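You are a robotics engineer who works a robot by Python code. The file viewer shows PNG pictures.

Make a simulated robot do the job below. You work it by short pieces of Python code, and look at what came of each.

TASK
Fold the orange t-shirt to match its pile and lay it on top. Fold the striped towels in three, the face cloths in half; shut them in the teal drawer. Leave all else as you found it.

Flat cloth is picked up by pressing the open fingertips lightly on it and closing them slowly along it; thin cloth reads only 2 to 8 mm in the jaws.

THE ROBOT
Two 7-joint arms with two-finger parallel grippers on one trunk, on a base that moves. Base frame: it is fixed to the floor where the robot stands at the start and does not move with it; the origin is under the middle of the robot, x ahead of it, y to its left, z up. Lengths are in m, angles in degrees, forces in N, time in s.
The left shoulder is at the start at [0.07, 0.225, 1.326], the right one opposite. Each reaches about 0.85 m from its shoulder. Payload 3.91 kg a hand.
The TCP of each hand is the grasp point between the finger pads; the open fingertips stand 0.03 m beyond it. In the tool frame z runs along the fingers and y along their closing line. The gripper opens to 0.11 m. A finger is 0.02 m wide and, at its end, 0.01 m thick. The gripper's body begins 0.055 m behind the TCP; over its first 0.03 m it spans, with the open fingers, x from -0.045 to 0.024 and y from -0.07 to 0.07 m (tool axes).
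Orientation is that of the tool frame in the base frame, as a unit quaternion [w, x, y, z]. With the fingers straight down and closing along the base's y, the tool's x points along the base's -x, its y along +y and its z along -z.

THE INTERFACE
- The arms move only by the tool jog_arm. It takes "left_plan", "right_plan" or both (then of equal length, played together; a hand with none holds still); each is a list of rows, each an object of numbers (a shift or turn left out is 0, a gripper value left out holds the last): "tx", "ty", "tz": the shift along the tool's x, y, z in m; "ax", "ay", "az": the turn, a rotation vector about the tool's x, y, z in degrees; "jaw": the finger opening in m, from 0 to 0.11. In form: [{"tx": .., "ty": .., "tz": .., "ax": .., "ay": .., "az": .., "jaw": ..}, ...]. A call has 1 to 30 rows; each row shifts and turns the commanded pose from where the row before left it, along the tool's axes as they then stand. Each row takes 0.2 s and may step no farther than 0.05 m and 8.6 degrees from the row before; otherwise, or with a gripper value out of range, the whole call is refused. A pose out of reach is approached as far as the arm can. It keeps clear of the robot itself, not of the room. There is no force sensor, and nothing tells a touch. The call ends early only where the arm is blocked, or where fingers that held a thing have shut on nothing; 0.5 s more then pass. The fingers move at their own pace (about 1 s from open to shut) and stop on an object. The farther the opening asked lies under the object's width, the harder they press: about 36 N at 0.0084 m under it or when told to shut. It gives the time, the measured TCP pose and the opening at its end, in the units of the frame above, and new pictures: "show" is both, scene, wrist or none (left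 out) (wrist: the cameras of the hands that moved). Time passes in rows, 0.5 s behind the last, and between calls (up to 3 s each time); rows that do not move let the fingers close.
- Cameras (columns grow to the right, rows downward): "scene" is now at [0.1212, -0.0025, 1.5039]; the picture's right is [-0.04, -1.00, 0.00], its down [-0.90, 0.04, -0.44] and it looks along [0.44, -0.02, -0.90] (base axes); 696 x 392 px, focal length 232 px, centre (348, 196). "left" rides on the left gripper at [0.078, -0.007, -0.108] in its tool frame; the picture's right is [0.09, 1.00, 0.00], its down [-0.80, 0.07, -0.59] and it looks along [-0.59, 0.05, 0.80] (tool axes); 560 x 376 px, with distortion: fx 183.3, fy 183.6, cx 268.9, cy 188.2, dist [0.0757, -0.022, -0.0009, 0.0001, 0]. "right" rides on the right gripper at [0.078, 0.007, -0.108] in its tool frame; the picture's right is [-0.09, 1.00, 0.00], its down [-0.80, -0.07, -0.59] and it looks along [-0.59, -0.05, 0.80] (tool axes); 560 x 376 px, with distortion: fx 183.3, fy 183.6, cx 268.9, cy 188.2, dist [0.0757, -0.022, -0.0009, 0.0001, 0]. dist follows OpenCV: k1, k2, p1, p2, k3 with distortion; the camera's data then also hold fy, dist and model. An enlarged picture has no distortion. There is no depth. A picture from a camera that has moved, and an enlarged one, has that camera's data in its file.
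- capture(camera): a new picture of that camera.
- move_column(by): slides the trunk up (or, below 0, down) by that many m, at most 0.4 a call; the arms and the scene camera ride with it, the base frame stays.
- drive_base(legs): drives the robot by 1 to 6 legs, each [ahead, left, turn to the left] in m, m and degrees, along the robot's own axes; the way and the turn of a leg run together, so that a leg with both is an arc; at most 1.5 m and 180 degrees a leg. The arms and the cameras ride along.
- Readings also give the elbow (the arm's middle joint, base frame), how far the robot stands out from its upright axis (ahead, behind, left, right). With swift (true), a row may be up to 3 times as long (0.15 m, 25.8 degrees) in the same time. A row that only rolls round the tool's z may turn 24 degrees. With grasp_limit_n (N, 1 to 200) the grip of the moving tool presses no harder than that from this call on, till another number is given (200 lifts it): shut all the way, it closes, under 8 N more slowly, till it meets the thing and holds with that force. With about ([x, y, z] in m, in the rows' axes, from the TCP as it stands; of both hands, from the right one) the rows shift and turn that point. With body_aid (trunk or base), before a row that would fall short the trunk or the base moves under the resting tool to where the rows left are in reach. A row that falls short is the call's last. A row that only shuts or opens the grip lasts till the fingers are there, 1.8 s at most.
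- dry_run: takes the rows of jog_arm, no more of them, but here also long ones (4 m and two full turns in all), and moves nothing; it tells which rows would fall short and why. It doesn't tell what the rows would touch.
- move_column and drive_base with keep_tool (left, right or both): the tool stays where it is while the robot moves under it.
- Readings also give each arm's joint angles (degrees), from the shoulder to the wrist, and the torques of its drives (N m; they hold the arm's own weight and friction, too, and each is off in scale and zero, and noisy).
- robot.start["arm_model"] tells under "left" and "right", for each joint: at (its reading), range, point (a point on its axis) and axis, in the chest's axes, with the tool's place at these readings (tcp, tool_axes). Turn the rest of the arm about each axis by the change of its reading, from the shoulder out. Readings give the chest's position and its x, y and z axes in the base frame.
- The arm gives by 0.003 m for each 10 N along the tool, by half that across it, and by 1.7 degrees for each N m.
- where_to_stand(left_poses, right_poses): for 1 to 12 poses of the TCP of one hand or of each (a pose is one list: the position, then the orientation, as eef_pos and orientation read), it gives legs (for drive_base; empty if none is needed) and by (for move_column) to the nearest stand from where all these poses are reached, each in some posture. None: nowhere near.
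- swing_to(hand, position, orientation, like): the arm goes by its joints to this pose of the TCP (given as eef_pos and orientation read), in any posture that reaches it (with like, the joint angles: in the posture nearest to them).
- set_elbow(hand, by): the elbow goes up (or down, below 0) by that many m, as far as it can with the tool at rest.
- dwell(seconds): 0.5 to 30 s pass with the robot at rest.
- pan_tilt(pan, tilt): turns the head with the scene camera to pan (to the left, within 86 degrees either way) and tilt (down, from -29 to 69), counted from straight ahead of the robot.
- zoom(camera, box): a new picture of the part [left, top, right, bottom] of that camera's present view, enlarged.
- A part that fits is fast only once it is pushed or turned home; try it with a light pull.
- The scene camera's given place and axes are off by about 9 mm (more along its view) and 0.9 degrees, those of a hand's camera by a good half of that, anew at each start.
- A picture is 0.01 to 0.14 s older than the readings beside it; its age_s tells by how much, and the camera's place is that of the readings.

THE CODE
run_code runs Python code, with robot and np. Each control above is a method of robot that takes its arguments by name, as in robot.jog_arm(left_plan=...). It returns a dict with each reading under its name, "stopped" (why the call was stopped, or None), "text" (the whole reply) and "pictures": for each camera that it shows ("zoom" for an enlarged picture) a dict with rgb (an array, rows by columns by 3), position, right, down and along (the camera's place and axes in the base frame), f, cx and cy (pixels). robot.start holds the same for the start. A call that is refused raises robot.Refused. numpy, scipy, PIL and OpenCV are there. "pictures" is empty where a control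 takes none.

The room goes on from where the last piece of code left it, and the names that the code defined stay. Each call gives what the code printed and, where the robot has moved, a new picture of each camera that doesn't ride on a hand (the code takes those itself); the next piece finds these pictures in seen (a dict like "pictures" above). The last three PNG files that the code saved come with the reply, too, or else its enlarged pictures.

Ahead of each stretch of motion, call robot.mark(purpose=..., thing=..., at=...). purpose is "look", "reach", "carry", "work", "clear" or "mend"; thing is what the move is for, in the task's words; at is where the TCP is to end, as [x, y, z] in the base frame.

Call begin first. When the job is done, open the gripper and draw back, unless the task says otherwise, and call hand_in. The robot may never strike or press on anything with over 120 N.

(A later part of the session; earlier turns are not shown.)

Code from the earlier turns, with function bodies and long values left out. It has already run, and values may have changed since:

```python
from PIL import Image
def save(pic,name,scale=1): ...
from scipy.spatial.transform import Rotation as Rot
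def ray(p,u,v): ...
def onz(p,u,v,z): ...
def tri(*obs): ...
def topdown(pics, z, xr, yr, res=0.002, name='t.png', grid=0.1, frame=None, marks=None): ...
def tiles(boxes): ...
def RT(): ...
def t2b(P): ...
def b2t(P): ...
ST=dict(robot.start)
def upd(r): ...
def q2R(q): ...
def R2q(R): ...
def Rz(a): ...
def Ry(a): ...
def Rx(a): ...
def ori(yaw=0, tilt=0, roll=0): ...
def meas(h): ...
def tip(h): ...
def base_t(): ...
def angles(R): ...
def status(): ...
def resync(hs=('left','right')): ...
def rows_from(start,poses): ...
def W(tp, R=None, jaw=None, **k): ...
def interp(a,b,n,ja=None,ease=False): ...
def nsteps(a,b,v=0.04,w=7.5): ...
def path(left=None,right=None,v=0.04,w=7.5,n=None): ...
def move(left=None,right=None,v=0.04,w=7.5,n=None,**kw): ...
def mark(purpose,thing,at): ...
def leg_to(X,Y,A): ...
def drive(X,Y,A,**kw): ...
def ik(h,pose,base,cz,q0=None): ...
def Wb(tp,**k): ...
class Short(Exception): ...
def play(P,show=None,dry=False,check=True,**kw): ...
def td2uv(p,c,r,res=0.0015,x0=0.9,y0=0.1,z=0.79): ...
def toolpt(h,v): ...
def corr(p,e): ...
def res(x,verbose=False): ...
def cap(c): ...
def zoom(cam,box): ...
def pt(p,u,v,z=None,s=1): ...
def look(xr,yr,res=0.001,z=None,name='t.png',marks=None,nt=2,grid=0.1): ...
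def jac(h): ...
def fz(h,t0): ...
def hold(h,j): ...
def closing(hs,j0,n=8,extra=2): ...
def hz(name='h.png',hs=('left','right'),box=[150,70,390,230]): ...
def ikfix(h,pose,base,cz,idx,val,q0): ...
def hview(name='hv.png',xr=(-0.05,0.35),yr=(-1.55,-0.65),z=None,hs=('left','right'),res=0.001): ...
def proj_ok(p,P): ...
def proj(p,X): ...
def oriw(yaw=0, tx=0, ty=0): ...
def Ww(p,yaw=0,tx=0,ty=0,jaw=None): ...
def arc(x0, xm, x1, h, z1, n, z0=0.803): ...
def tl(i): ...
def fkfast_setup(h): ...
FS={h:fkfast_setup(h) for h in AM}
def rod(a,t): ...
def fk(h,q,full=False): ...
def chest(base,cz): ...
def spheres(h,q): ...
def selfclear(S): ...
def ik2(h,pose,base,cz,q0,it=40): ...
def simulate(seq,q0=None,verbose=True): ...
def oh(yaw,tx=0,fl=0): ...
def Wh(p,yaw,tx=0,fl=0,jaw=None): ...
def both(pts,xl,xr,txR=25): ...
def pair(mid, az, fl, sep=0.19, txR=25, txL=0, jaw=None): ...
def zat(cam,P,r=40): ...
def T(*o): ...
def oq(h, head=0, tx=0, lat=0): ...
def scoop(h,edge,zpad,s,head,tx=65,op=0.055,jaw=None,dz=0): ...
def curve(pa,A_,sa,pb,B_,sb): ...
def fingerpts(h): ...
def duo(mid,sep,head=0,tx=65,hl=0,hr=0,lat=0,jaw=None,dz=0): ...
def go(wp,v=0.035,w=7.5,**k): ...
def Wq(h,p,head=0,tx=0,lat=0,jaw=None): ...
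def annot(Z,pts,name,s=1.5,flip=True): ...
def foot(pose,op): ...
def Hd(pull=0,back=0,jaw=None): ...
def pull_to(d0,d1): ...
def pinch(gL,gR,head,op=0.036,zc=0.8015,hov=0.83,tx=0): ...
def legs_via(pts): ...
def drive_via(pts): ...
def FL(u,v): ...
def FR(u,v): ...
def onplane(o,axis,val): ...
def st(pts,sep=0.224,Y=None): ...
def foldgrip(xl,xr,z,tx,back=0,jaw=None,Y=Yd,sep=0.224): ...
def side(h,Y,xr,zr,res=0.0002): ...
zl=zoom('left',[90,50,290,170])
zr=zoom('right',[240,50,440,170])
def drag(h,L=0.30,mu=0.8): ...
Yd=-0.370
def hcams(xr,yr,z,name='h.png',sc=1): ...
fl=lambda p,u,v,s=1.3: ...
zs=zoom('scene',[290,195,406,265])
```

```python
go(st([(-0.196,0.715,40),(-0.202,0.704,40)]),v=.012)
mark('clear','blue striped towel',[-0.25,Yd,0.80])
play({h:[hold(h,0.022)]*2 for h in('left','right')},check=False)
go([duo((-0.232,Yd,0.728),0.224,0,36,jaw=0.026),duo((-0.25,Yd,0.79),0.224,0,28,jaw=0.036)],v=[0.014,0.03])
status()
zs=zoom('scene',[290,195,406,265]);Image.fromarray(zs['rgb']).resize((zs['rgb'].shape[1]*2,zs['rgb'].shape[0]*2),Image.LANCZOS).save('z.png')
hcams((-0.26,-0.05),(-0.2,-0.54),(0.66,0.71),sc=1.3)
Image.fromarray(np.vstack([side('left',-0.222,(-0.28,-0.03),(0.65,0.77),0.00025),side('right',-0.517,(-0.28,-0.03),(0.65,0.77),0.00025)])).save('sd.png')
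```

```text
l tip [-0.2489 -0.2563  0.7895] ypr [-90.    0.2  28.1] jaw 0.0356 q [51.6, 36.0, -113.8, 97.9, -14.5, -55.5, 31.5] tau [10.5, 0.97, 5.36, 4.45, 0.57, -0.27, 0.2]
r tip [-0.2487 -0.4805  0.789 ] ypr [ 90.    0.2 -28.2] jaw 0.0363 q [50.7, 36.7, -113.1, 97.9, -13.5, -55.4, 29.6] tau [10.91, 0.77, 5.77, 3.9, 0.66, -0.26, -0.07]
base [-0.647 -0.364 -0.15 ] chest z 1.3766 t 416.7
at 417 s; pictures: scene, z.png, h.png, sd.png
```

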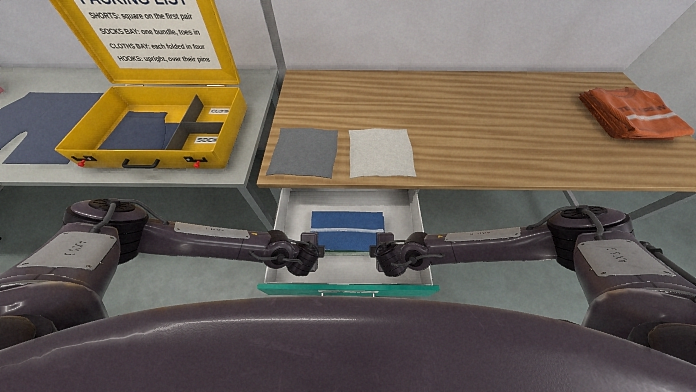

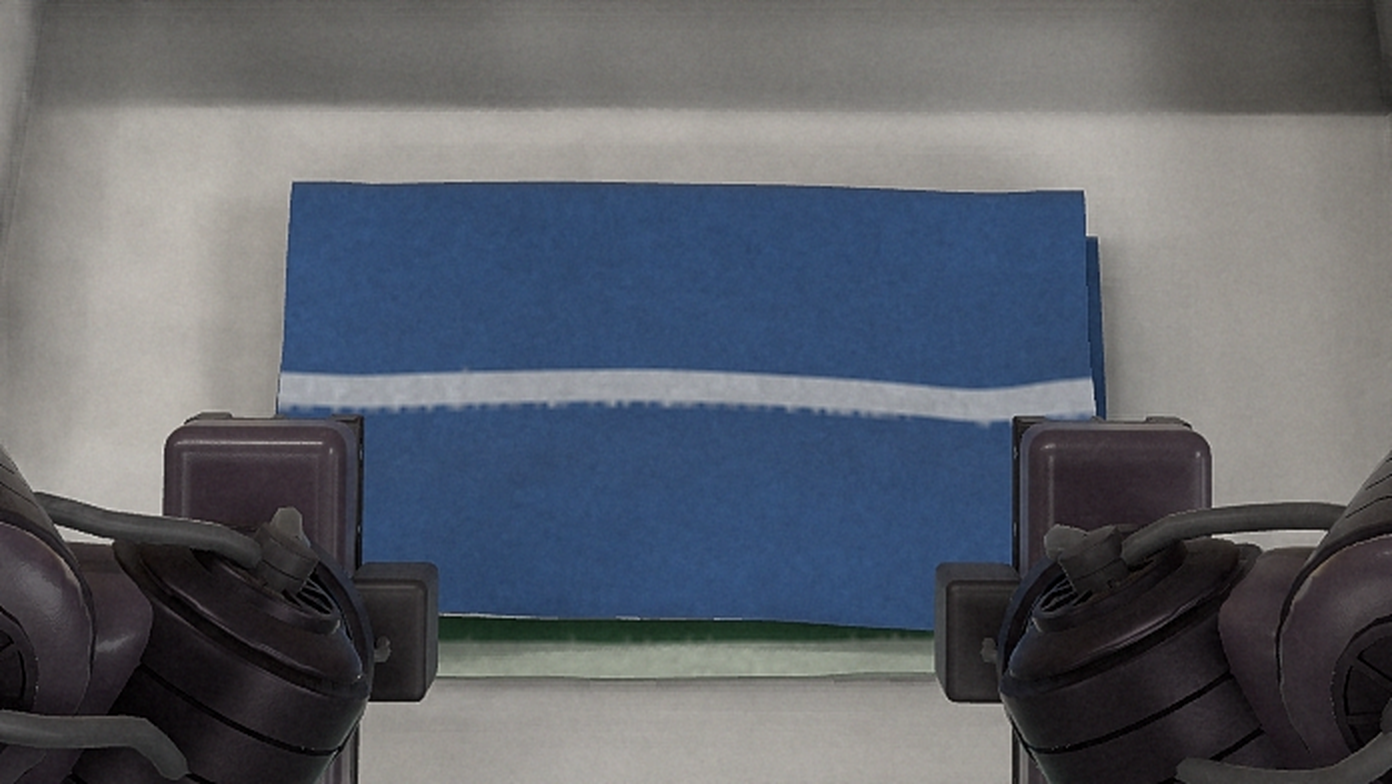

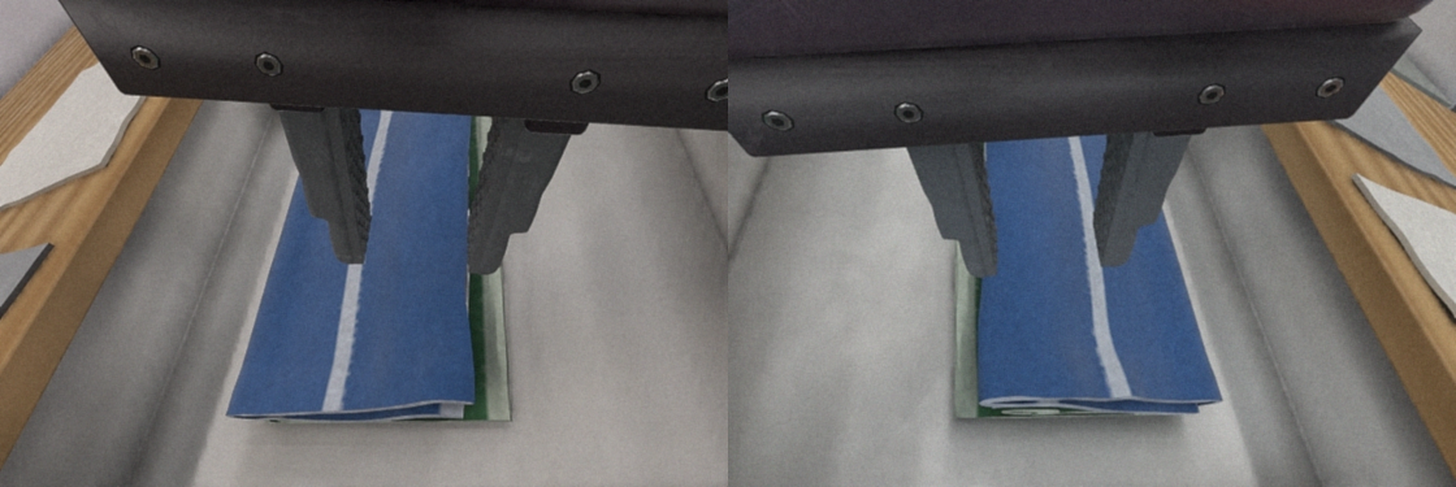

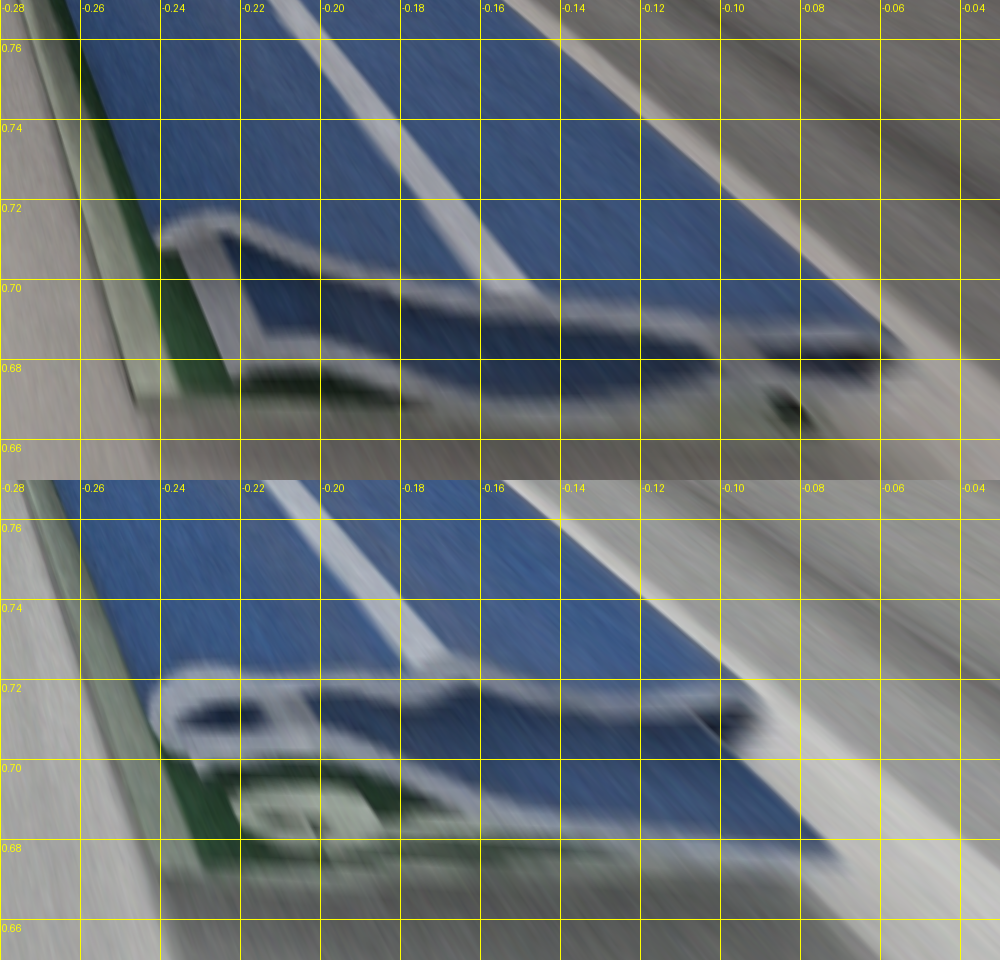

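```python
_=look((-0.05,0.38),(-0.70,0.0),res=0.0007,grid=0.05)
```

```text
at 417 s; pictures: t.png
```

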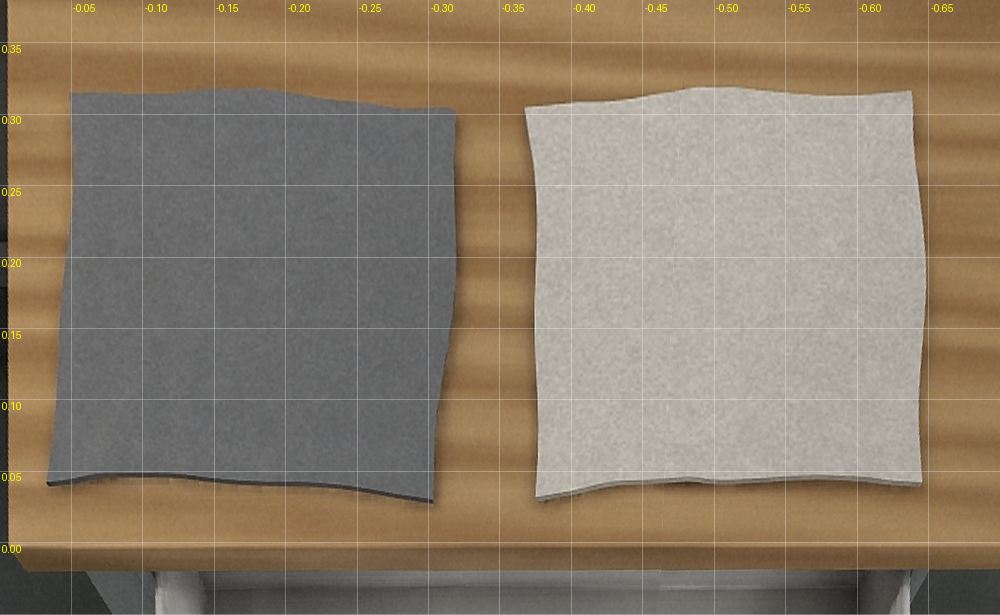

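```python
gL=np.array([0.1785,-0.081]);gR=np.array([0.167,-0.281]);hd=-3.0
mid=(gL+gR)/2
for bx in(-0.44,-0.455):
    b=(bx,-0.20,0)
    seq=[((-0.647,-0.364,0),1.376,*duo((-0.25,Yd,0.79),0.224,0,28)),((-0.647,-0.364,0),1.376,*duo((-0.06,-0.36,0.87),0.2,0,8)),(b,1.376,*duo((*mid,0.84),0.2,hd,2)),(b,1.376,*duo((*mid,0.8015),0.2,hd,0)),(b,1.376,*duo((mid[0]-0.01,mid[1],0.95),0.2,hd,15)),(b,1.376,*duo((mid[0]-0.08,mid[1],0.96),0.2,0,30))]
    print(simulate(seq)[0])
print(ST['text'][:1500] if 'text' in ST else ST.keys())
```

```text
[  46   37 -107   98  -13  -57   25] e0.000 self0.044 body0.13 | [  45   39 -107   98  -12  -56   23] e0.000 self0.044 body0.13 arms0.124
[ 60  15 -76  51 -66 -29  25] e0.000 self0.072 body0.08 | [ 60  14 -75  50 -67 -30  25] e0.000 self0.071 body0.08 arms0.100
[ 55   0 -35  18 -51 -54 -25] e0.000 self0.047 body0.05 | [ 55  -3 -39  18 -52 -53 -13] e0.000 self0.045 body0.04 arms0.100
[ 49  -7 -10  14  -6 -64 -76] e0.000 self0.050 body0.03 | [ 48 -10 -14  16 -10 -64 -62] e0.000 self0.052 body0.02 arms0.100
[ 23  -2 -12  79 -14 -87 -68] e0.000 self0.026 body0.01 | [ 24  -2 -18  78 -19 -88 -50] e0.000 self0.024 body0.01 arms0.100
[  5  15 -26 106  -6 -77 -55] e0.000 self0.038 body0.06 | [ 11  17 -34 104 -14 -78 -39] e0.000 self0.026 body0.07 arms0.100
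[0.    0.024 0.007 0.1  ]
[  46   37 -107   98  -13  -57   25] e0.000 self0.044 body0.13 | [  45   39 -107   98  -12  -56   23] e0.000 self0.044 body0.13 arms0.124
[ 60  15 -76  51 -66 -29  25] e0.000 self0.072 body0.08 | [ 60  14 -75  50 -67 -30  25] e0.000 self0.071 body0.08 arms0.100
[ 52  -2 -21  19 -34 -63 -46] e0.000 self0.046 body0.04 | [ 52  -5 -25  19 -36 -63 -34] e0.000 self0.040 body0.03 arms0.100
[ 54  -9  -6   6   0 -60 -83] e0.010 self0.053 body0.03 | [ 54 -12  -8   5   0 -60 -73] e0.008 self0.054 body0.03 arms0.103
[  79    2   73    2   72   -6 -151] e0.268 self0.090 body0.09 | [  30  -13  -20   66   58  -81 -121] e0.000 self0.029 body-0.02 arms0.220
[ 150   73   28    2   84   -9 -110] e1.181 self0.089 body0.21 | [   8   -2  -31   97   50  -73 -110] e0.000 self0.038 body0.01 arms0.429
[ 1.181  0.029 -0.025  0.1  ]
time_s: 416.7
left_eef_pos: [0.2343, 0.0641, 0.816]
left_orientation: [0.153, 0.606, 0.758, 0.189]
left_gripper_width: 0.0356
left_joint angles: [51.6, 36.0, -113.8, 97.9, -14.5, -55.5, 31.5]
left_joint torques: [10.5, 0.97, 5.36, 4.45, 0.57, -0.27, 0.2]
left_elbow: [0.056, 0.307, 1.213]
right_eef_pos: [0.2836, -0.1547, 0.8154]
right_orientation: [-0.191, 0.757, -0.606, 0.151]
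right_gripper_width: 0.0363
right_joint angles: [50.7, 36.7, -113.1, 97.9, -13.5, -55.4, 29.6]
right_joint torques: [10.91, 0.77, 5.77, 3.9, 0.66, -0.26, -0.07]
right_elbow: [0.222, -0.452, 1.212]
left joints allow a turn about the tool's z of: [250.0, -270.0]
right joints allow a turn about the tool's z of: [270.0, -250.0]
trunk travel left (down, up): [-0.872, 0.068]
robot x, y, heading: [-0.1171, -0.1254, 12.5]
stands out: [0.42, 0.26, 0.46, 0.47]
chest position: [-0.1121, -0.1274, 1.3766]
chest axes: [[0.9758, 0.2187, -0.0033], [-0.2187, 0.9758, 0.0], [0.0032, 0.0007, 1.0]]
head pan, tilt: [0.1, 58.0]
at 417 s; pictures: none, as the robot has not moved
```

```python
b0=(-0.647,-0.364,0);b=(-0.445,-0.19,0);b2=(-0.60,-0.37,0);cz=1.306
seq=[(b0,1.376,*duo((-0.25,Yd,0.79),0.224,0,28)),(b0,1.376,*duo((-0.17,Yd,0.89),0.21,0,18)),(b0,1.376,*duo((-0.05,-0.36,0.935),0.2,-3,6)),
 (b,cz,*duo((*mid,0.84),0.2,hd,2)),(b,cz,*duo((*mid,0.8015),0.2,hd,0)),(b,cz,*duo((mid[0]-0.005,mid[1],0.88),0.2,hd,8)),(b,cz,*duo((mid[0]-0.02,mid[1],0.95),0.2,hd,20)),(b,cz,*duo((0.09,-0.19,0.955),0.2,0,30))]
seq+=[(b2,cz,*duo((x,Yd,z),0.2,0,t)) for x,z,t in[(-0.06,0.955,30),(-0.04,0.81,38),(-0.10,0.79,40),(-0.14,0.765,42),(-0.183,0.712,42),(-0.23,0.78,30),(-0.15,0.87,15),(0.0,0.87,6)]]
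print(simulate(seq)[0])
```

```text
[  46   37 -107   98  -13  -57   25] e0.000 self0.044 body0.13 | [  45   39 -107   98  -12  -56   23] e0.000 self0.044 body0.13 arms0.124
[ 48  33 -76  94 -65 -48  43] e0.000 self0.059 body0.12 | [ 48  35 -76  95 -64 -47  42] e0.000 self0.059 body0.12 arms0.110
[ 71  15 -84  52 -74 -18  31] e0.000 self0.081 body0.09 | [ 72  15 -87  55 -74 -17  40] e0.000 self0.083 body0.09 arms0.100
[ 72   1 -89  24 -72  -8  18] e0.000 self0.087 body0.06 | [ 73   2 -94  30 -72  -6  31] e0.000 self0.089 body0.07 arms0.100
[  73   -9 -138   17  -55   35   42] e0.000 self0.075 body0.05 | [  73   -9 -130   18  -59   27   44] e0.000 self0.080 body0.05 arms0.034
[  84   14 -109   57  -64    1   42] e0.000 self0.091 body0.10 | [  83   12 -108   58  -65   -2   51] e0.000 self0.091 body0.09 arms0.091
[  90   27 -105   84  -63  -14   53] e0.000 self0.086 body0.12 | [  90   23 -105   84  -66  -16   63] e0.000 self0.087 body0.12 arms0.100
[  89   33 -106  107  -64  -34   69] e0.000 self0.076 body0.13 | [  90   33 -107  107  -64  -33   70] e0.000 self0.077 body0.13 arms0.100
[  89   33 -105  105  -64  -34   68] e0.000 self0.076 body0.13 | [  89   33 -106  106  -64  -33   69] e0.000 self0.077 body0.13 arms0.100
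[  67   31 -111   89  -27  -48   39] e0.000 self0.057 body0.12 | [  67   30 -111   89  -27  -48   40] e0.000 self0.058 body0.12 arms0.100
[  60   35 -112   97  -12  -58   28] e0.000 self0.044 body0.13 | [  60   35 -112   97  -12  -58   28] e0.000 self0.044 body0.13 arms0.100
[  53   35 -117   98   10  -61   13] e0.000 self0.036 body0.13 | [  53   35 -117   98    9  -61   13] e0.000 self0.036 body0.13 arms0.100
[  41   32 -117   90   28  -58   -2] e0.000 self0.038 body0.11 | [  41   32 -117   90   28  -58   -1] e0.000 self0.038 body0.11 arms0.100
[ 33  45 -94 112  -1 -67   3] e0.000 self0.027 body0.11 | [ 33  45 -94 112  -1 -67   4] e0.000 self0.027 body0.11 arms0.100
[  0  -1 -10 107 -59 -94 -22] e0.000 self-0.002 body0.01 | [  0  -1 -10 107 -59 -94 -22] e0.000 self-0.002 body0.01 arms0.100
[ 33  -4  -6  63 -50 -91 -33] e0.000 self0.007 body0.01 | [ 33  -4  -6  63 -50 -91 -33] e0.000 self0.007 body0.01 arms0.100
[ 0.    -0.002  0.009  0.034]
at 417 s; pictures: none, as the robot has not moved
```

```python
b0=(-0.647,-0.364,0);b=(-0.422,-0.18,-3);b2=(-0.62,-0.37,0)
for cz in(1.376,1.336):
    dz=1.376-cz
    seq=[(b0,1.376,*duo((-0.25,Yd,0.79),0.224,0,28)),(b0,1.376,*duo((-0.17,Yd,0.86+dz),0.21,0,20)),(b0,1.376,*duo((-0.075,-0.364,0.87+dz),0.2,0,8)),
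     (b,cz,*duo((*mid,0.84),0.2,hd,2)),(b,cz,*duo((*mid,0.8015),0.2,hd,0)),(b,cz,*duo((mid[0]-0.005,mid[1],0.88),0.2,hd,8)),(b,cz,*duo((mid[0]-0.02,mid[1],0.95),0.2,hd,20)),(b,cz,*duo((0.12,-0.19,0.955),0.2,hd,30))]
    seq+=[(b2,cz,*duo((x,Yd,z),0.2,0,t)) for x,z,t in[(-0.06,0.955,30),(-0.04,0.81,38),(-0.10,0.79,40),(-0.14,0.765,42),(-0.183,0.712,42),(-0.23,0.78,30),(-0.15,0.87,20),(-0.05,0.87,8)]]
    print(simulate(seq)[0])
```

```text
[  46   37 -107   98  -13  -57   25] e0.000 self0.044 body0.13 | [  45   39 -107   98  -12  -56   23] e0.000 self0.044 body0.13 arms0.124
[ 47  33 -80  92 -54 -49  37] e0.000 self0.055 body0.12 | [ 47  35 -80  93 -54 -49  36] e0.000 self0.056 body0.12 arms0.110
[ 58  17 -74  56 -68 -32  27] e0.000 self0.069 body0.09 | [ 58  17 -75  56 -68 -32  28] e0.000 self0.070 body0.09 arms0.100
[ 61   6 -76  28 -66 -22  13] e0.000 self0.076 body0.06 | [ 60  -5 -63  15 -62 -33   4] e0.000 self0.066 body0.04 arms0.100
[ 50   1 -31  19 -45 -55 -29] e0.000 self0.047 body0.04 | [ 47  -7 -23  19 -28 -63 -44] e0.000 self0.045 body0.02 arms0.100
[ 39  11 -29  55 -66 -64  -5] e0.000 self0.030 body0.06 | [ 33   0 -21  57 -46 -77 -25] e0.000 self0.020 body0.02 arms0.100
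[ 26  12 -19  83 -70 -76  -3] e0.000 self0.015 body0.05 | [ 24   5 -22  83 -50 -82 -18] e0.000 self0.011 body0.03 arms0.100
[ 20  26 -34 100 -50 -70  -2] e0.000 self0.023 body0.09 | [ 19  21 -36  99 -40 -75 -11] e0.000 self0.018 body0.08 arms0.100
[ 24  23 -37  96 -48 -70  -4] e0.000 self0.023 body0.08 | [ 20  21 -33  97 -42 -72 -12] e0.000 self0.021 body0.08 arms0.100
[ 33  26 -73  73  -3 -47 -13] e0.000 self0.052 body0.09 | [ 30  25 -69  73  -2 -47 -17] e0.000 self0.053 body0.09 arms0.100
[ 29  30 -82  80  10 -48 -15] e0.000 self0.051 body0.10 | [ 26  29 -78  80  12 -48 -19] e0.000 self0.052 body0.10 arms0.100
[ 26  29 -89  79  22 -47 -17] e0.000 self0.053 body0.10 | [ 24  29 -86  79  23 -46 -21] e0.000 self0.054 body0.10 arms0.100
[ 22  25 -94  69  29 -42 -17] e0.000 self0.058 body0.09 | [ 20  24 -90  69  30 -40 -20] e0.000 self0.060 body0.09 arms0.100
[ 19  37 -83  96  12 -57 -16] e0.000 self0.041 body0.12 | [ 16  37 -80  96  13 -57 -19] e0.000 self0.042 body0.12 arms0.100
[ 12  24 -37  97 -44 -70  -6] e0.000 self0.023 body0.09 | [ 10  22 -36  97 -40 -72 -12] e0.000 self0.023 body0.08 arms0.100
[ 31   5 -22  61 -57 -74 -15] e0.000 self0.020 body0.03 | [ 29   4 -20  63 -52 -76 -21] e0.000 self0.019 body0.03 arms0.100
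[0.    0.011 0.02  0.1  ]
[  46   37 -107   98  -13  -57   25] e0.000 self0.044 body0.13 | [  45   39 -107   98  -12  -56   23] e0.000 self0.044 body0.13 arms0.124
[ 48  34 -75  97 -65 -50  44] e0.000 self0.057 body0.12 | [ 48  36 -76  98 -64 -49  43] e0.000 self0.058 body0.13 arms0.110
[ 65  19 -81  62 -72 -26  36] e0.000 self0.076 body0.10 | [ 65  19 -81  62 -72 -26  37] e0.000 self0.076 body0.10 arms0.100
[ 67  11 -87  40 -70 -14  25] e0.000 self0.084 body0.08 | [ 67   1 -84  30 -70 -16  25] e0.000 self0.082 body0.06 arms0.100
[ 65   1 -90  19 -66  -8  17] e0.000 self0.088 body0.06 | [ 55  -4 -40  18 -56 -53 -13] e0.000 self0.045 body0.04 arms0.100
[ 71  22 -90  62 -69 -17  37] e0.000 self0.083 body0.11 | [ 46   5 -34  53 -76 -66  10] e0.000 self0.030 body0.05 arms0.100
[ 78  33 -94  89 -67 -26  51] e0.000 self0.079 body0.13 | [ 25  -2 -14  85 -62 -91 -14] e0.000 self-0.001 body0.01 arms0.100
[ 76  38 -96 104 -62 -40  57] e0.000 self0.071 body0.14 | [ 18  14 -27 102 -56 -82  -6] e0.000 self0.009 body0.06 arms0.100
[ 76  34 -95  98 -62 -39  56] e0.000 self0.071 body0.13 | [ 20  14 -24  99 -56 -79  -8] e0.000 self0.012 body0.06 arms0.100
[  60   28 -106   80  -21  -46   30] e0.000 self0.057 body0.11 | [ 32  29 -68  81  -8 -52 -13] e0.000 self0.046 body0.10 arms0.100
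[  54   32 -108   88   -7  -53   20] e0.000 self0.046 body0.12 | [ 29  34 -79  88   7 -53 -15] e0.000 self0.045 body0.11 arms0.100
[  47   33 -111   89   11  -56    9] e0.000 self0.041 body0.12 | [ 28  34 -89  88  21 -52 -18] e0.000 self0.047 body0.11 arms0.100
[  37   29 -111   81   25  -52   -1] e0.000 self0.045 body0.10 | [ 24  30 -95  80  30 -48 -19] e0.000 self0.052 body0.10 arms0.100
[ 32  42 -93 104  -1 -62   3] e0.000 self0.033 body0.13 | [ 19  41 -80 104   9 -62 -15] e0.000 self0.035 body0.13 arms0.100
[ 18  23 -36  99 -70 -72  17] e0.000 self0.023 body0.08 | [  7  16 -25 102 -51 -79 -10] e0.000 self0.013 body0.07 arms0.100
[ 32   2 -15  64 -70 -81  -7] e0.000 self0.009 body0.03 | [ 28  -1 -11  68 -57 -86 -23] e0.000 self0.008 body0.01 arms0.100
[ 0.    -0.001  0.007  0.1  ]
at 417 s; pictures: none, as the robot has not moved
```

```python
from scipy.optimize import least_squares
def ik3(h,pose,base,cz,q3,q0):
    Rb,o=chest(base,cz);p=Rb.T@(pose[0]-o);R=Rb.T@pose[1];rg=FS[h][5];idx=[0,1,3,4,5,6]
    def f(x):
        q=np.insert(x,2,q3);a,B=fk(h,q);return np.r_[p-a,0.3*Rot.from_matrix(R@B.T).as_rotvec()]
    r=least_squares(f,np.array(q0,float)[idx],bounds=(rg[idx,0],rg[idx,1]));return np.insert(r.x,2,q3).round(0),round(float(np.linalg.norm(r.fun)),4)
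print(FS['left'][5])
for cz in(1.376,1.33,1.28,1.23,1.18):
    for lat in(0,10):
        print(cz,lat,[ik3('left',Wq('left',[0.0,0.10,0.8015],0,0,lat),(-d,0,0),cz,-95,[70,10,-95,45,-70,-10,25]) for d in(0.595,0.61)])
```

```text
[[ -66.  170.]
 [ -23.  147.]
 [-147.  147.]
 [   2.  144.]
 [ -84.   84.]
 [-115.  115.]
 [-172.  172.]]
1.376 0 [(array([ 62.,  -8., -95.,   7., -60.,  -3.,  16.]), 0.0157), (array([ 62.,  -8., -95.,   7., -60.,  -3.,  15.]), 0.026)]
1.376 10 [(array([ 61.,  -4., -95.,   9., -58.,   8.,  14.]), 0.0096), (array([ 62.,  -4., -95.,   9., -57.,   8.,  14.]), 0.0201)]
1.33 0 [(array([ 66.,  -9., -95.,   7., -67.,  -2.,  16.]), 0.0), (array([ 66.,  -8., -95.,   7., -66.,  -2.,  16.]), 0.0105)]
1.33 10 [(array([ 67.,   5., -95.,  28., -62.,   5.,  22.]), 0.0), (array([ 66.,  -4., -95.,   9., -63.,   9.,  14.]), 0.004)]
1.28 0 [(array([ 72.,   5., -95.,  35., -72.,  -5.,  30.]), 0.0), (array([ 72.,  -2., -95.,  21., -72.,  -2.,  23.]), 0.0)]
1.28 10 [(array([ 72.,  13., -95.,  43., -66.,   3.,  30.]), 0.0), (array([ 72.,   8., -95.,  33., -67.,   6.,  25.]), 0.0)]
1.23 0 [(array([ 77.,   9., -95.,  45., -76.,  -4.,  36.]), 0.0), (array([ 77.,   5., -95.,  36., -76.,  -2.,  31.]), 0.0)]
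1.23 10 [(array([ 77.,  17., -95.,  52., -70.,   4.,  35.]), 0.0), (array([ 77.,  13., -95.,  44., -71.,   6.,  31.]), 0.0)]
1.18 0 [(array([ 83.,  12., -95.,  51., -81.,  -1.,  40.]), 0.0), (array([ 83.,   8., -95.,  43., -81.,  -0.,  35.]), 0.0)]
1.18 10 [(array([ 83.,  19., -95.,  58., -74.,   6.,  39.]), 0.0), (array([ 83.,  16., -95.,  51., -74.,   7.,  35.]), 0.0)]
at 417 s; pictures: none, as the robot has not moved
```

```python
cz=1.256;b=(-0.437,-0.181,-3);b2=(-0.66,-0.37,0)
seq=[(b0,1.376,*duo((-0.25,Yd,0.79),0.224,0,28)),(b0,1.376,*duo((-0.17,Yd,0.92),0.21,0,20)),(b0,1.376,*duo((-0.065,-0.364,0.985),0.2,0,6)),
     (b,cz,*duo((*mid,0.84),0.2,hd,2)),(b,cz,*duo((*mid,0.8015),0.2,hd,0)),(b,cz,*duo((mid[0]-0.005,mid[1],0.88),0.2,hd,8)),(b,cz,*duo((mid[0]-0.01,mid[1],0.95),0.2,hd,20)),(b,cz,*duo((0.15,-0.2,0.955),0.2,hd,30))]
seq+=[(b2,cz,*duo((x,Yd,z),0.2,0,t)) for x,z,t in[(-0.06,0.955,30),(-0.04,0.81,38),(-0.10,0.79,40),(-0.14,0.765,42),(-0.183,0.712,42),(-0.22,0.76,32),(-0.15,0.86,22),(-0.07,0.865,8)]]
wv,_=simulate(seq);print(wv)
if wv[0]<0.002 and wv[1]>0.015:
    mark('reach','grey face cloth',[*mid,0.8015])
    go([duo((-0.17,Yd,0.92),0.21,0,20),duo((-0.068,-0.365,0.985),0.2,0,6)],v=0.04)
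    drive(-0.44,-0.150,-3)
    upd(robot.move_column(by=-0.12));resync()
    status()
    hview(xr=(0.0,0.36),yr=(-0.40,0.02),z=0.804,res=0.0008)
    _=look((-0.05,0.38),(-0.70,0.0),res=0.0007,grid=0.05)
```

```text
[  46   37 -107   98  -13  -57   25] e0.000 self0.044 body0.13 | [  45   39 -107   98  -12  -56   23] e0.000 self0.044 body0.13 arms0.124
[ 53  34 -78  99 -69 -48  50] e0.000 self0.062 body0.12 | [ 52  37 -78 100 -68 -47  49] e0.000 self0.062 body0.13 arms0.110
[  86   18 -103   68  -72   -3   50] e0.000 self0.091 body0.11 | [  86   18 -103   68  -72   -3   50] e0.000 self0.091 body0.11 arms0.095
[  84   13 -107   51  -70    6   40] e0.000 self0.090 body0.10 | [  83    3 -108   43  -71    7   43] e0.000 self0.089 body0.07 arms0.077
[  80    8 -110   40  -68    9   36] e0.000 self0.089 body0.08 | [  78   -4 -112   29  -69   12   37] e0.000 self0.088 body0.06 arms0.068
[  89   21 -106   68  -69    0   48] e0.000 self0.092 body0.11 | [  89   11 -107   62  -69    1   52] e0.000 self0.091 body0.09 arms0.090
[  97   31 -105   89  -68  -11   57] e0.000 self0.088 body0.13 | [  98   20 -106   84  -68   -9   64] e0.000 self0.089 body0.11 arms0.100
[  96   33 -106   99  -65  -24   64] e0.000 self0.083 body0.13 | [  98   28 -108   98  -64  -23   68] e0.000 self0.083 body0.12 arms0.100
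[  96   30 -105   96  -64  -23   63] e0.000 self0.083 body0.13 | [  97   29 -107   96  -63  -22   64] e0.000 self0.083 body0.13 arms0.100
[  74   28 -107   84  -36  -41   43] e0.000 self0.065 body0.12 | [  75   28 -108   84  -36  -40   44] e0.000 self0.066 body0.12 arms0.100
[  67   34 -106   95  -29  -52   37] e0.000 self0.053 body0.13 | [  67   34 -107   95  -29  -52   38] e0.000 self0.053 body0.13 arms0.100
[  61   36 -109   99  -13  -58   27] e0.000 self0.043 body0.13 | [  61   36 -109   99  -14  -58   27] e0.000 self0.043 body0.13 arms0.100
[  52   35 -114   95    7  -59   14] e0.000 self0.038 body0.12 | [  53   35 -114   95    6  -59   14] e0.000 self0.038 body0.12 arms0.100
[ 43  43 -89 108 -27 -63  23] e0.000 self0.035 body0.14 | [ 43  42 -89 108 -27 -63  24] e0.000 self0.036 body0.14 arms0.100
[ 71  34 -89 101 -72 -37  61] e0.000 self0.074 body0.13 | [ 71  34 -89 101 -72 -37  61] e0.000 self0.075 body0.13 arms0.100
[  85   19 -102   68  -71   -6   50] e0.000 self0.090 body0.11 | [  85   19 -102   68  -71   -6   50] e0.000 self0.090 body0.11 arms0.100
[0.    0.035 0.059 0.068]
base [-0.445 -0.154 -2.95 ]
l tip [ 0.1448 -0.0801  0.8651] ypr [-93.    0.2   6. ] jaw 0.0356 q [79.5, 20.5, -91.5, 68.0, -77.0, -11.6, 46.4] tau [18.22, -0.51, 6.96, 0.85, 0.19, -0.02, 0.08]
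r tip [ 0.1344 -0.2796  0.8651] ypr [87. -0. -6.] jaw 0.0363 q [79.0, 19.2, -90.6, 67.0, -77.6, -12.4, 46.5] tau [19.89, -0.5, 7.75, 0.32, 0.24, -0.19, -0.11]
base [-0.444 -0.154 -2.95 ] chest z 1.2583 t 423.2
at 423 s; pictures: scene, hv.png, t.png
```

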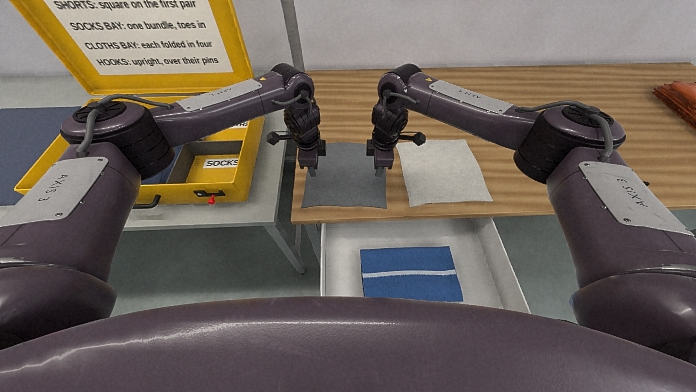

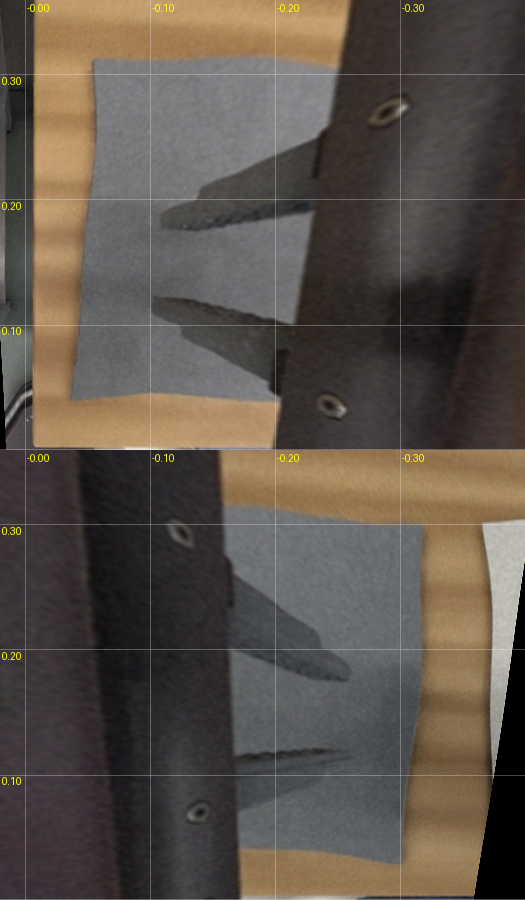

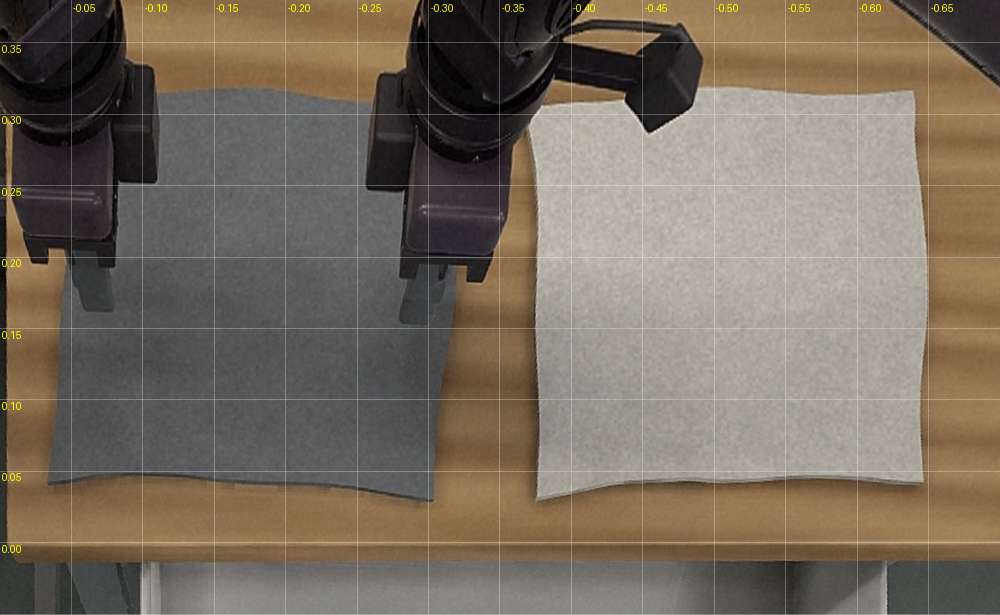

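```python
pinch(gL,gR,hd)
hz('h.png',box=[150,70,390,230])
```

```text
touch [ 0.1802 -0.0812  0.804 ] [ 0.1688 -0.2807  0.8038]
l tip [ 0.1806 -0.0815  0.8041] ypr [-93.    0.    0.3] jaw 0.0063 q [77.2, 2.2, -102.4, 31.1, -72.0, 3.8, 31.0] tau [16.55, -0.13, 2.6, -0.3, -0.29, 0.07, 0.14]
r tip [ 0.1686 -0.2806  0.8036] ypr [87.  -0.  -0.2] jaw 0.0063 q [76.7, 0.8, -101.1, 29.7, -72.5, 2.8, 30.6] tau [17.94, -0.43, 3.26, -0.57, 0.25, -0.06, -0.05]
base [-0.444 -0.154 -2.95 ] chest z 1.2568 t 431.1
at 431 s; pictures: scene, h.png
```

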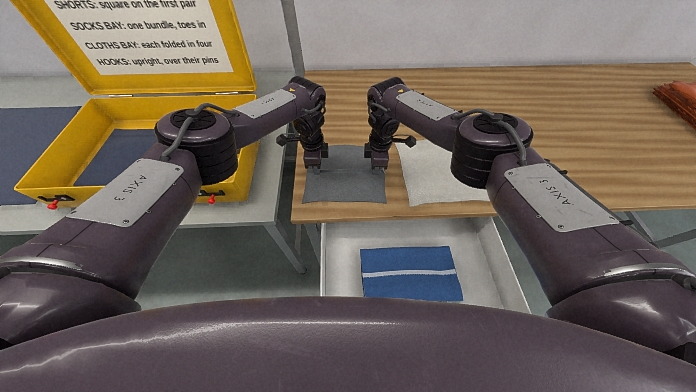

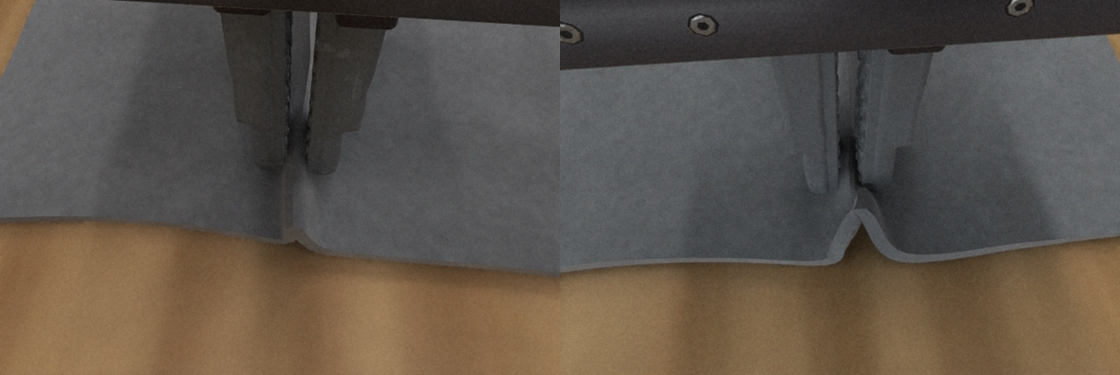

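```python
mark('carry','grey face cloth',[0.16,mid[1],0.955])
go([duo((mid[0],mid[1],0.83),0.2,hd,2),duo((mid[0]-0.003,mid[1],0.89),0.2015,hd,10),duo((mid[0]-0.015,mid[1],0.955),0.202,hd,24)],v=[0.012,0.025,0.025])
status()
hz('h.png',box=[130,20,410,210])
Image.fromarray(np.vstack([side('left',-0.046,(0.06,0.28),(0.79,0.99),0.0004),side('right',-0.315,(0.06,0.28),(0.79,0.99),0.0004)])).save('sd.png')
S=cap('scene');uv=proj(S,t2b([[0.16,y,z] for y in(-0.01,-0.35) for z in(0.79,1.0)]));bx=np.r_[uv.min(0),uv.max(0)]
zs=zoom('scene',bx);Image.fromarray(zs['rgb']).resize((zs['rgb'].shape[1]*2,zs['rgb'].shape[0]*2),Image.LANCZOS).save('z.png')
```

```text
l tip [ 0.162  -0.0798  0.9539] ypr [-93.2   0.3  24. ] jaw 0.004 q [90.1, 30.2, -94.1, 90.9, -73.2, -20.8, 58.3] tau [18.93, 0.96, 9.08, -0.3, 0.02, -0.7, 0.17]
r tip [ 0.1517 -0.2815  0.9541] ypr [ 87.2   0.3 -23.6] jaw 0.004 q [88.6, 28.7, -91.8, 89.4, -75.0, -21.7, 58.0] tau [20.96, 0.96, 9.72, -0.74, 0.09, -0.73, -0.04]
base [-0.444 -0.154 -2.95 ] chest z 1.2511 t 433.4
at 435 s; pictures: scene, h.png, sd.png, z.png
```

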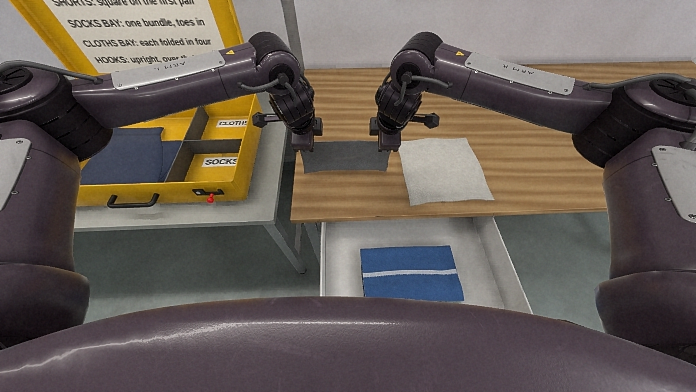

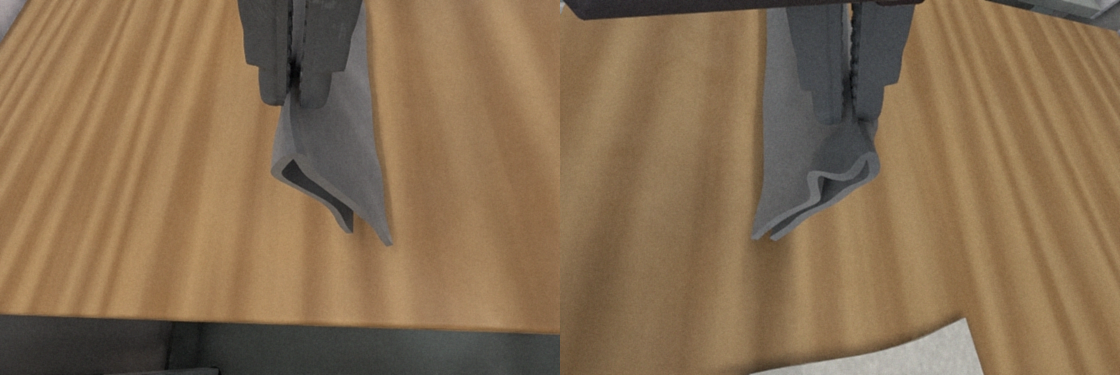

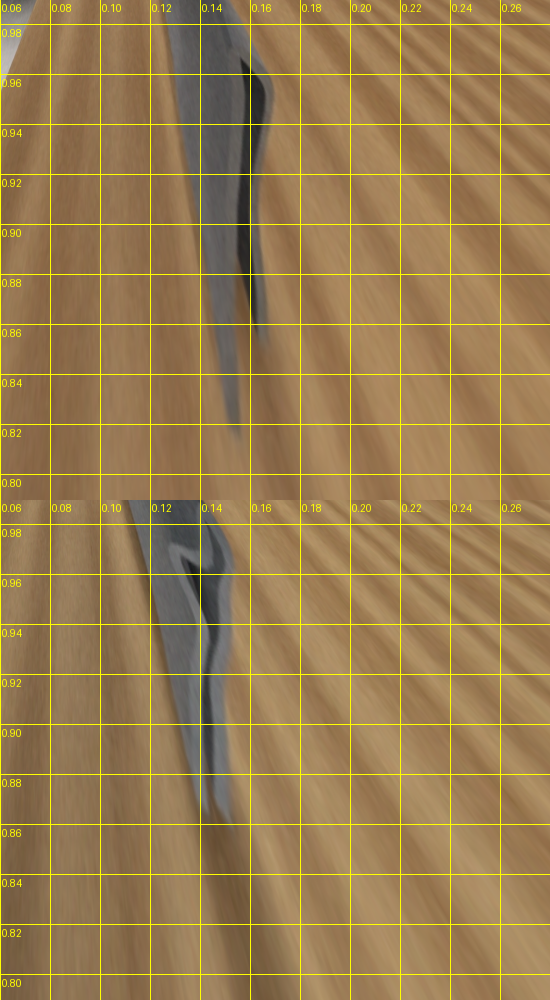

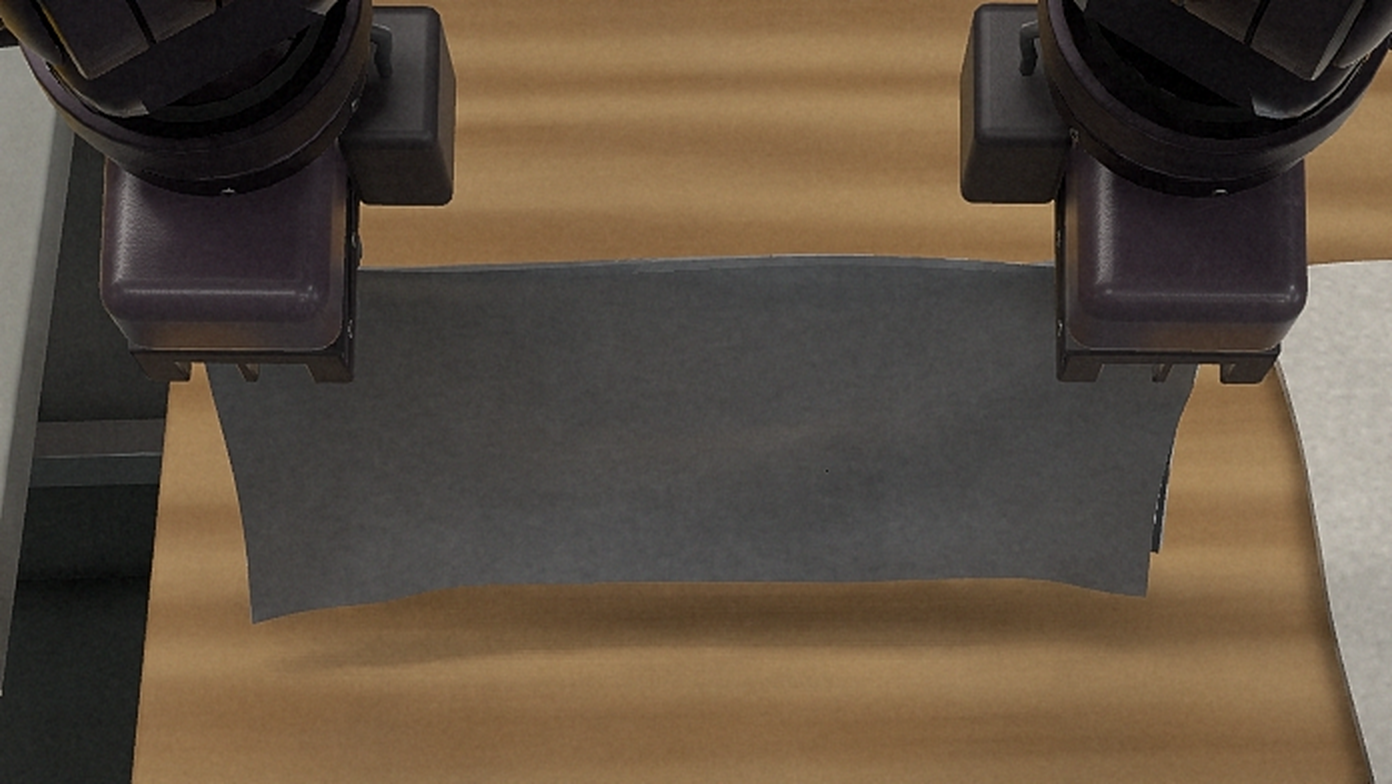

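```python
zl=zoom('left',[130,20,410,210]);zr=zoom('right',[130,20,410,210])
fl=lambda p,u,v,s=1:(p,559-u/s,374-v/s,1)
print('near L',T(fl(zl,391,245),(zs,254,623,2)))
print('near R',T(fl(zr,193,238),(zs,1146,597,2)))
print('far R',T(fl(zr,212,240),(zs,1158,552,2)))
print(tip('left'),tip('right'))
mark('carry','grey face cloth',[-0.06,Yd,0.955])
drive(-0.655,-0.376,0)
status()
_=look((-0.40,0.1),(-0.70,-0.05),z=0.695,grid=0.05)
```

```text
near L (array([ 0.1514, -0.0436,  0.8257]), [0.0016, 0.0016])
near R (array([ 0.1432, -0.3088,  0.8348]), [0.0006, 0.0006])
far R (array([ 0.1518, -0.3121,  0.845 ]), [0.0004, 0.0004])
[ 0.162  -0.0798  0.9539] [ 0.1517 -0.2815  0.9541]
base [-0.652 -0.374 -0.35 ]
l tip [-0.0531 -0.2711  0.9546] ypr [-90.3   0.3  23.9] jaw 0.004 q [90.2, 30.2, -94.0, 90.9, -73.4, -20.7, 58.3] tau [17.21, 0.72, 8.17, -0.66, 0.19, -0.52, 0.16]
r tip [-0.0532 -0.473   0.9548] ypr [ 90.    0.3 -23.8] jaw 0.004 q [88.6, 28.9, -91.7, 89.8, -75.0, -21.9, 58.2] tau [18.35, 0.51, 8.51, -0.68, 0.11, -0.58, -0.18]
base [-0.652 -0.374 -0.35 ] chest z 1.2511 t 438.4
at 439 s; pictures: scene, t.png
```

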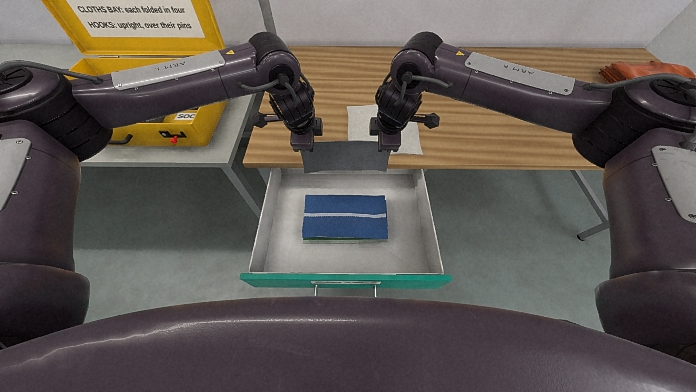

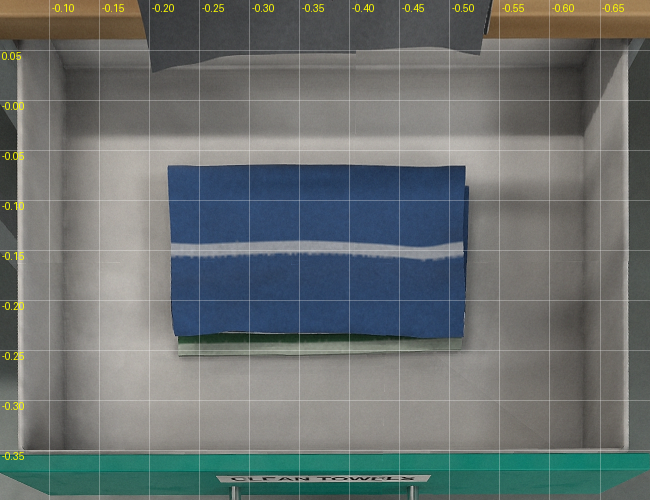

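```python
Yc=-0.371
mark('work','grey face cloth',[-0.19,Yc,0.71])
go(st([(-0.04,0.84,32),(-0.04,0.802,35),(-0.085,0.797,37),(-0.12,0.783,39)],sep=0.202,Y=Yc),v=[.03,.018,.014,.014])
status()
hz('h.png',box=[130,20,410,210])
Image.fromarray(np.vstack([side('left',-0.235,(-0.22,0.0),(0.66,0.80),0.0003),side('right',-0.503,(-0.22,0.0),(0.66,0.80),0.0003)])).save('sd.png')
```

```text
l tip [-0.1196 -0.2695  0.7829] ypr [-90.    0.3  38.7] jaw 0.004 q [73.2, 34.1, -114.7, 100.1, -30.9, -52.0, 47.1] tau [14.56, 1.13, 7.03, 2.06, 0.42, -0.72, 0.14]
r tip [-0.1197 -0.4717  0.783 ] ypr [ 90.    0.2 -38.7] jaw 0.004 q [71.9, 33.0, -112.9, 99.4, -32.0, -52.7, 46.7] tau [16.0, 1.62, 7.7, 1.65, 0.49, -0.71, -0.08]
base [-0.652 -0.374 -0.35 ] chest z 1.2503 t 442.7
at 443 s; pictures: scene, h.png, sd.png
```

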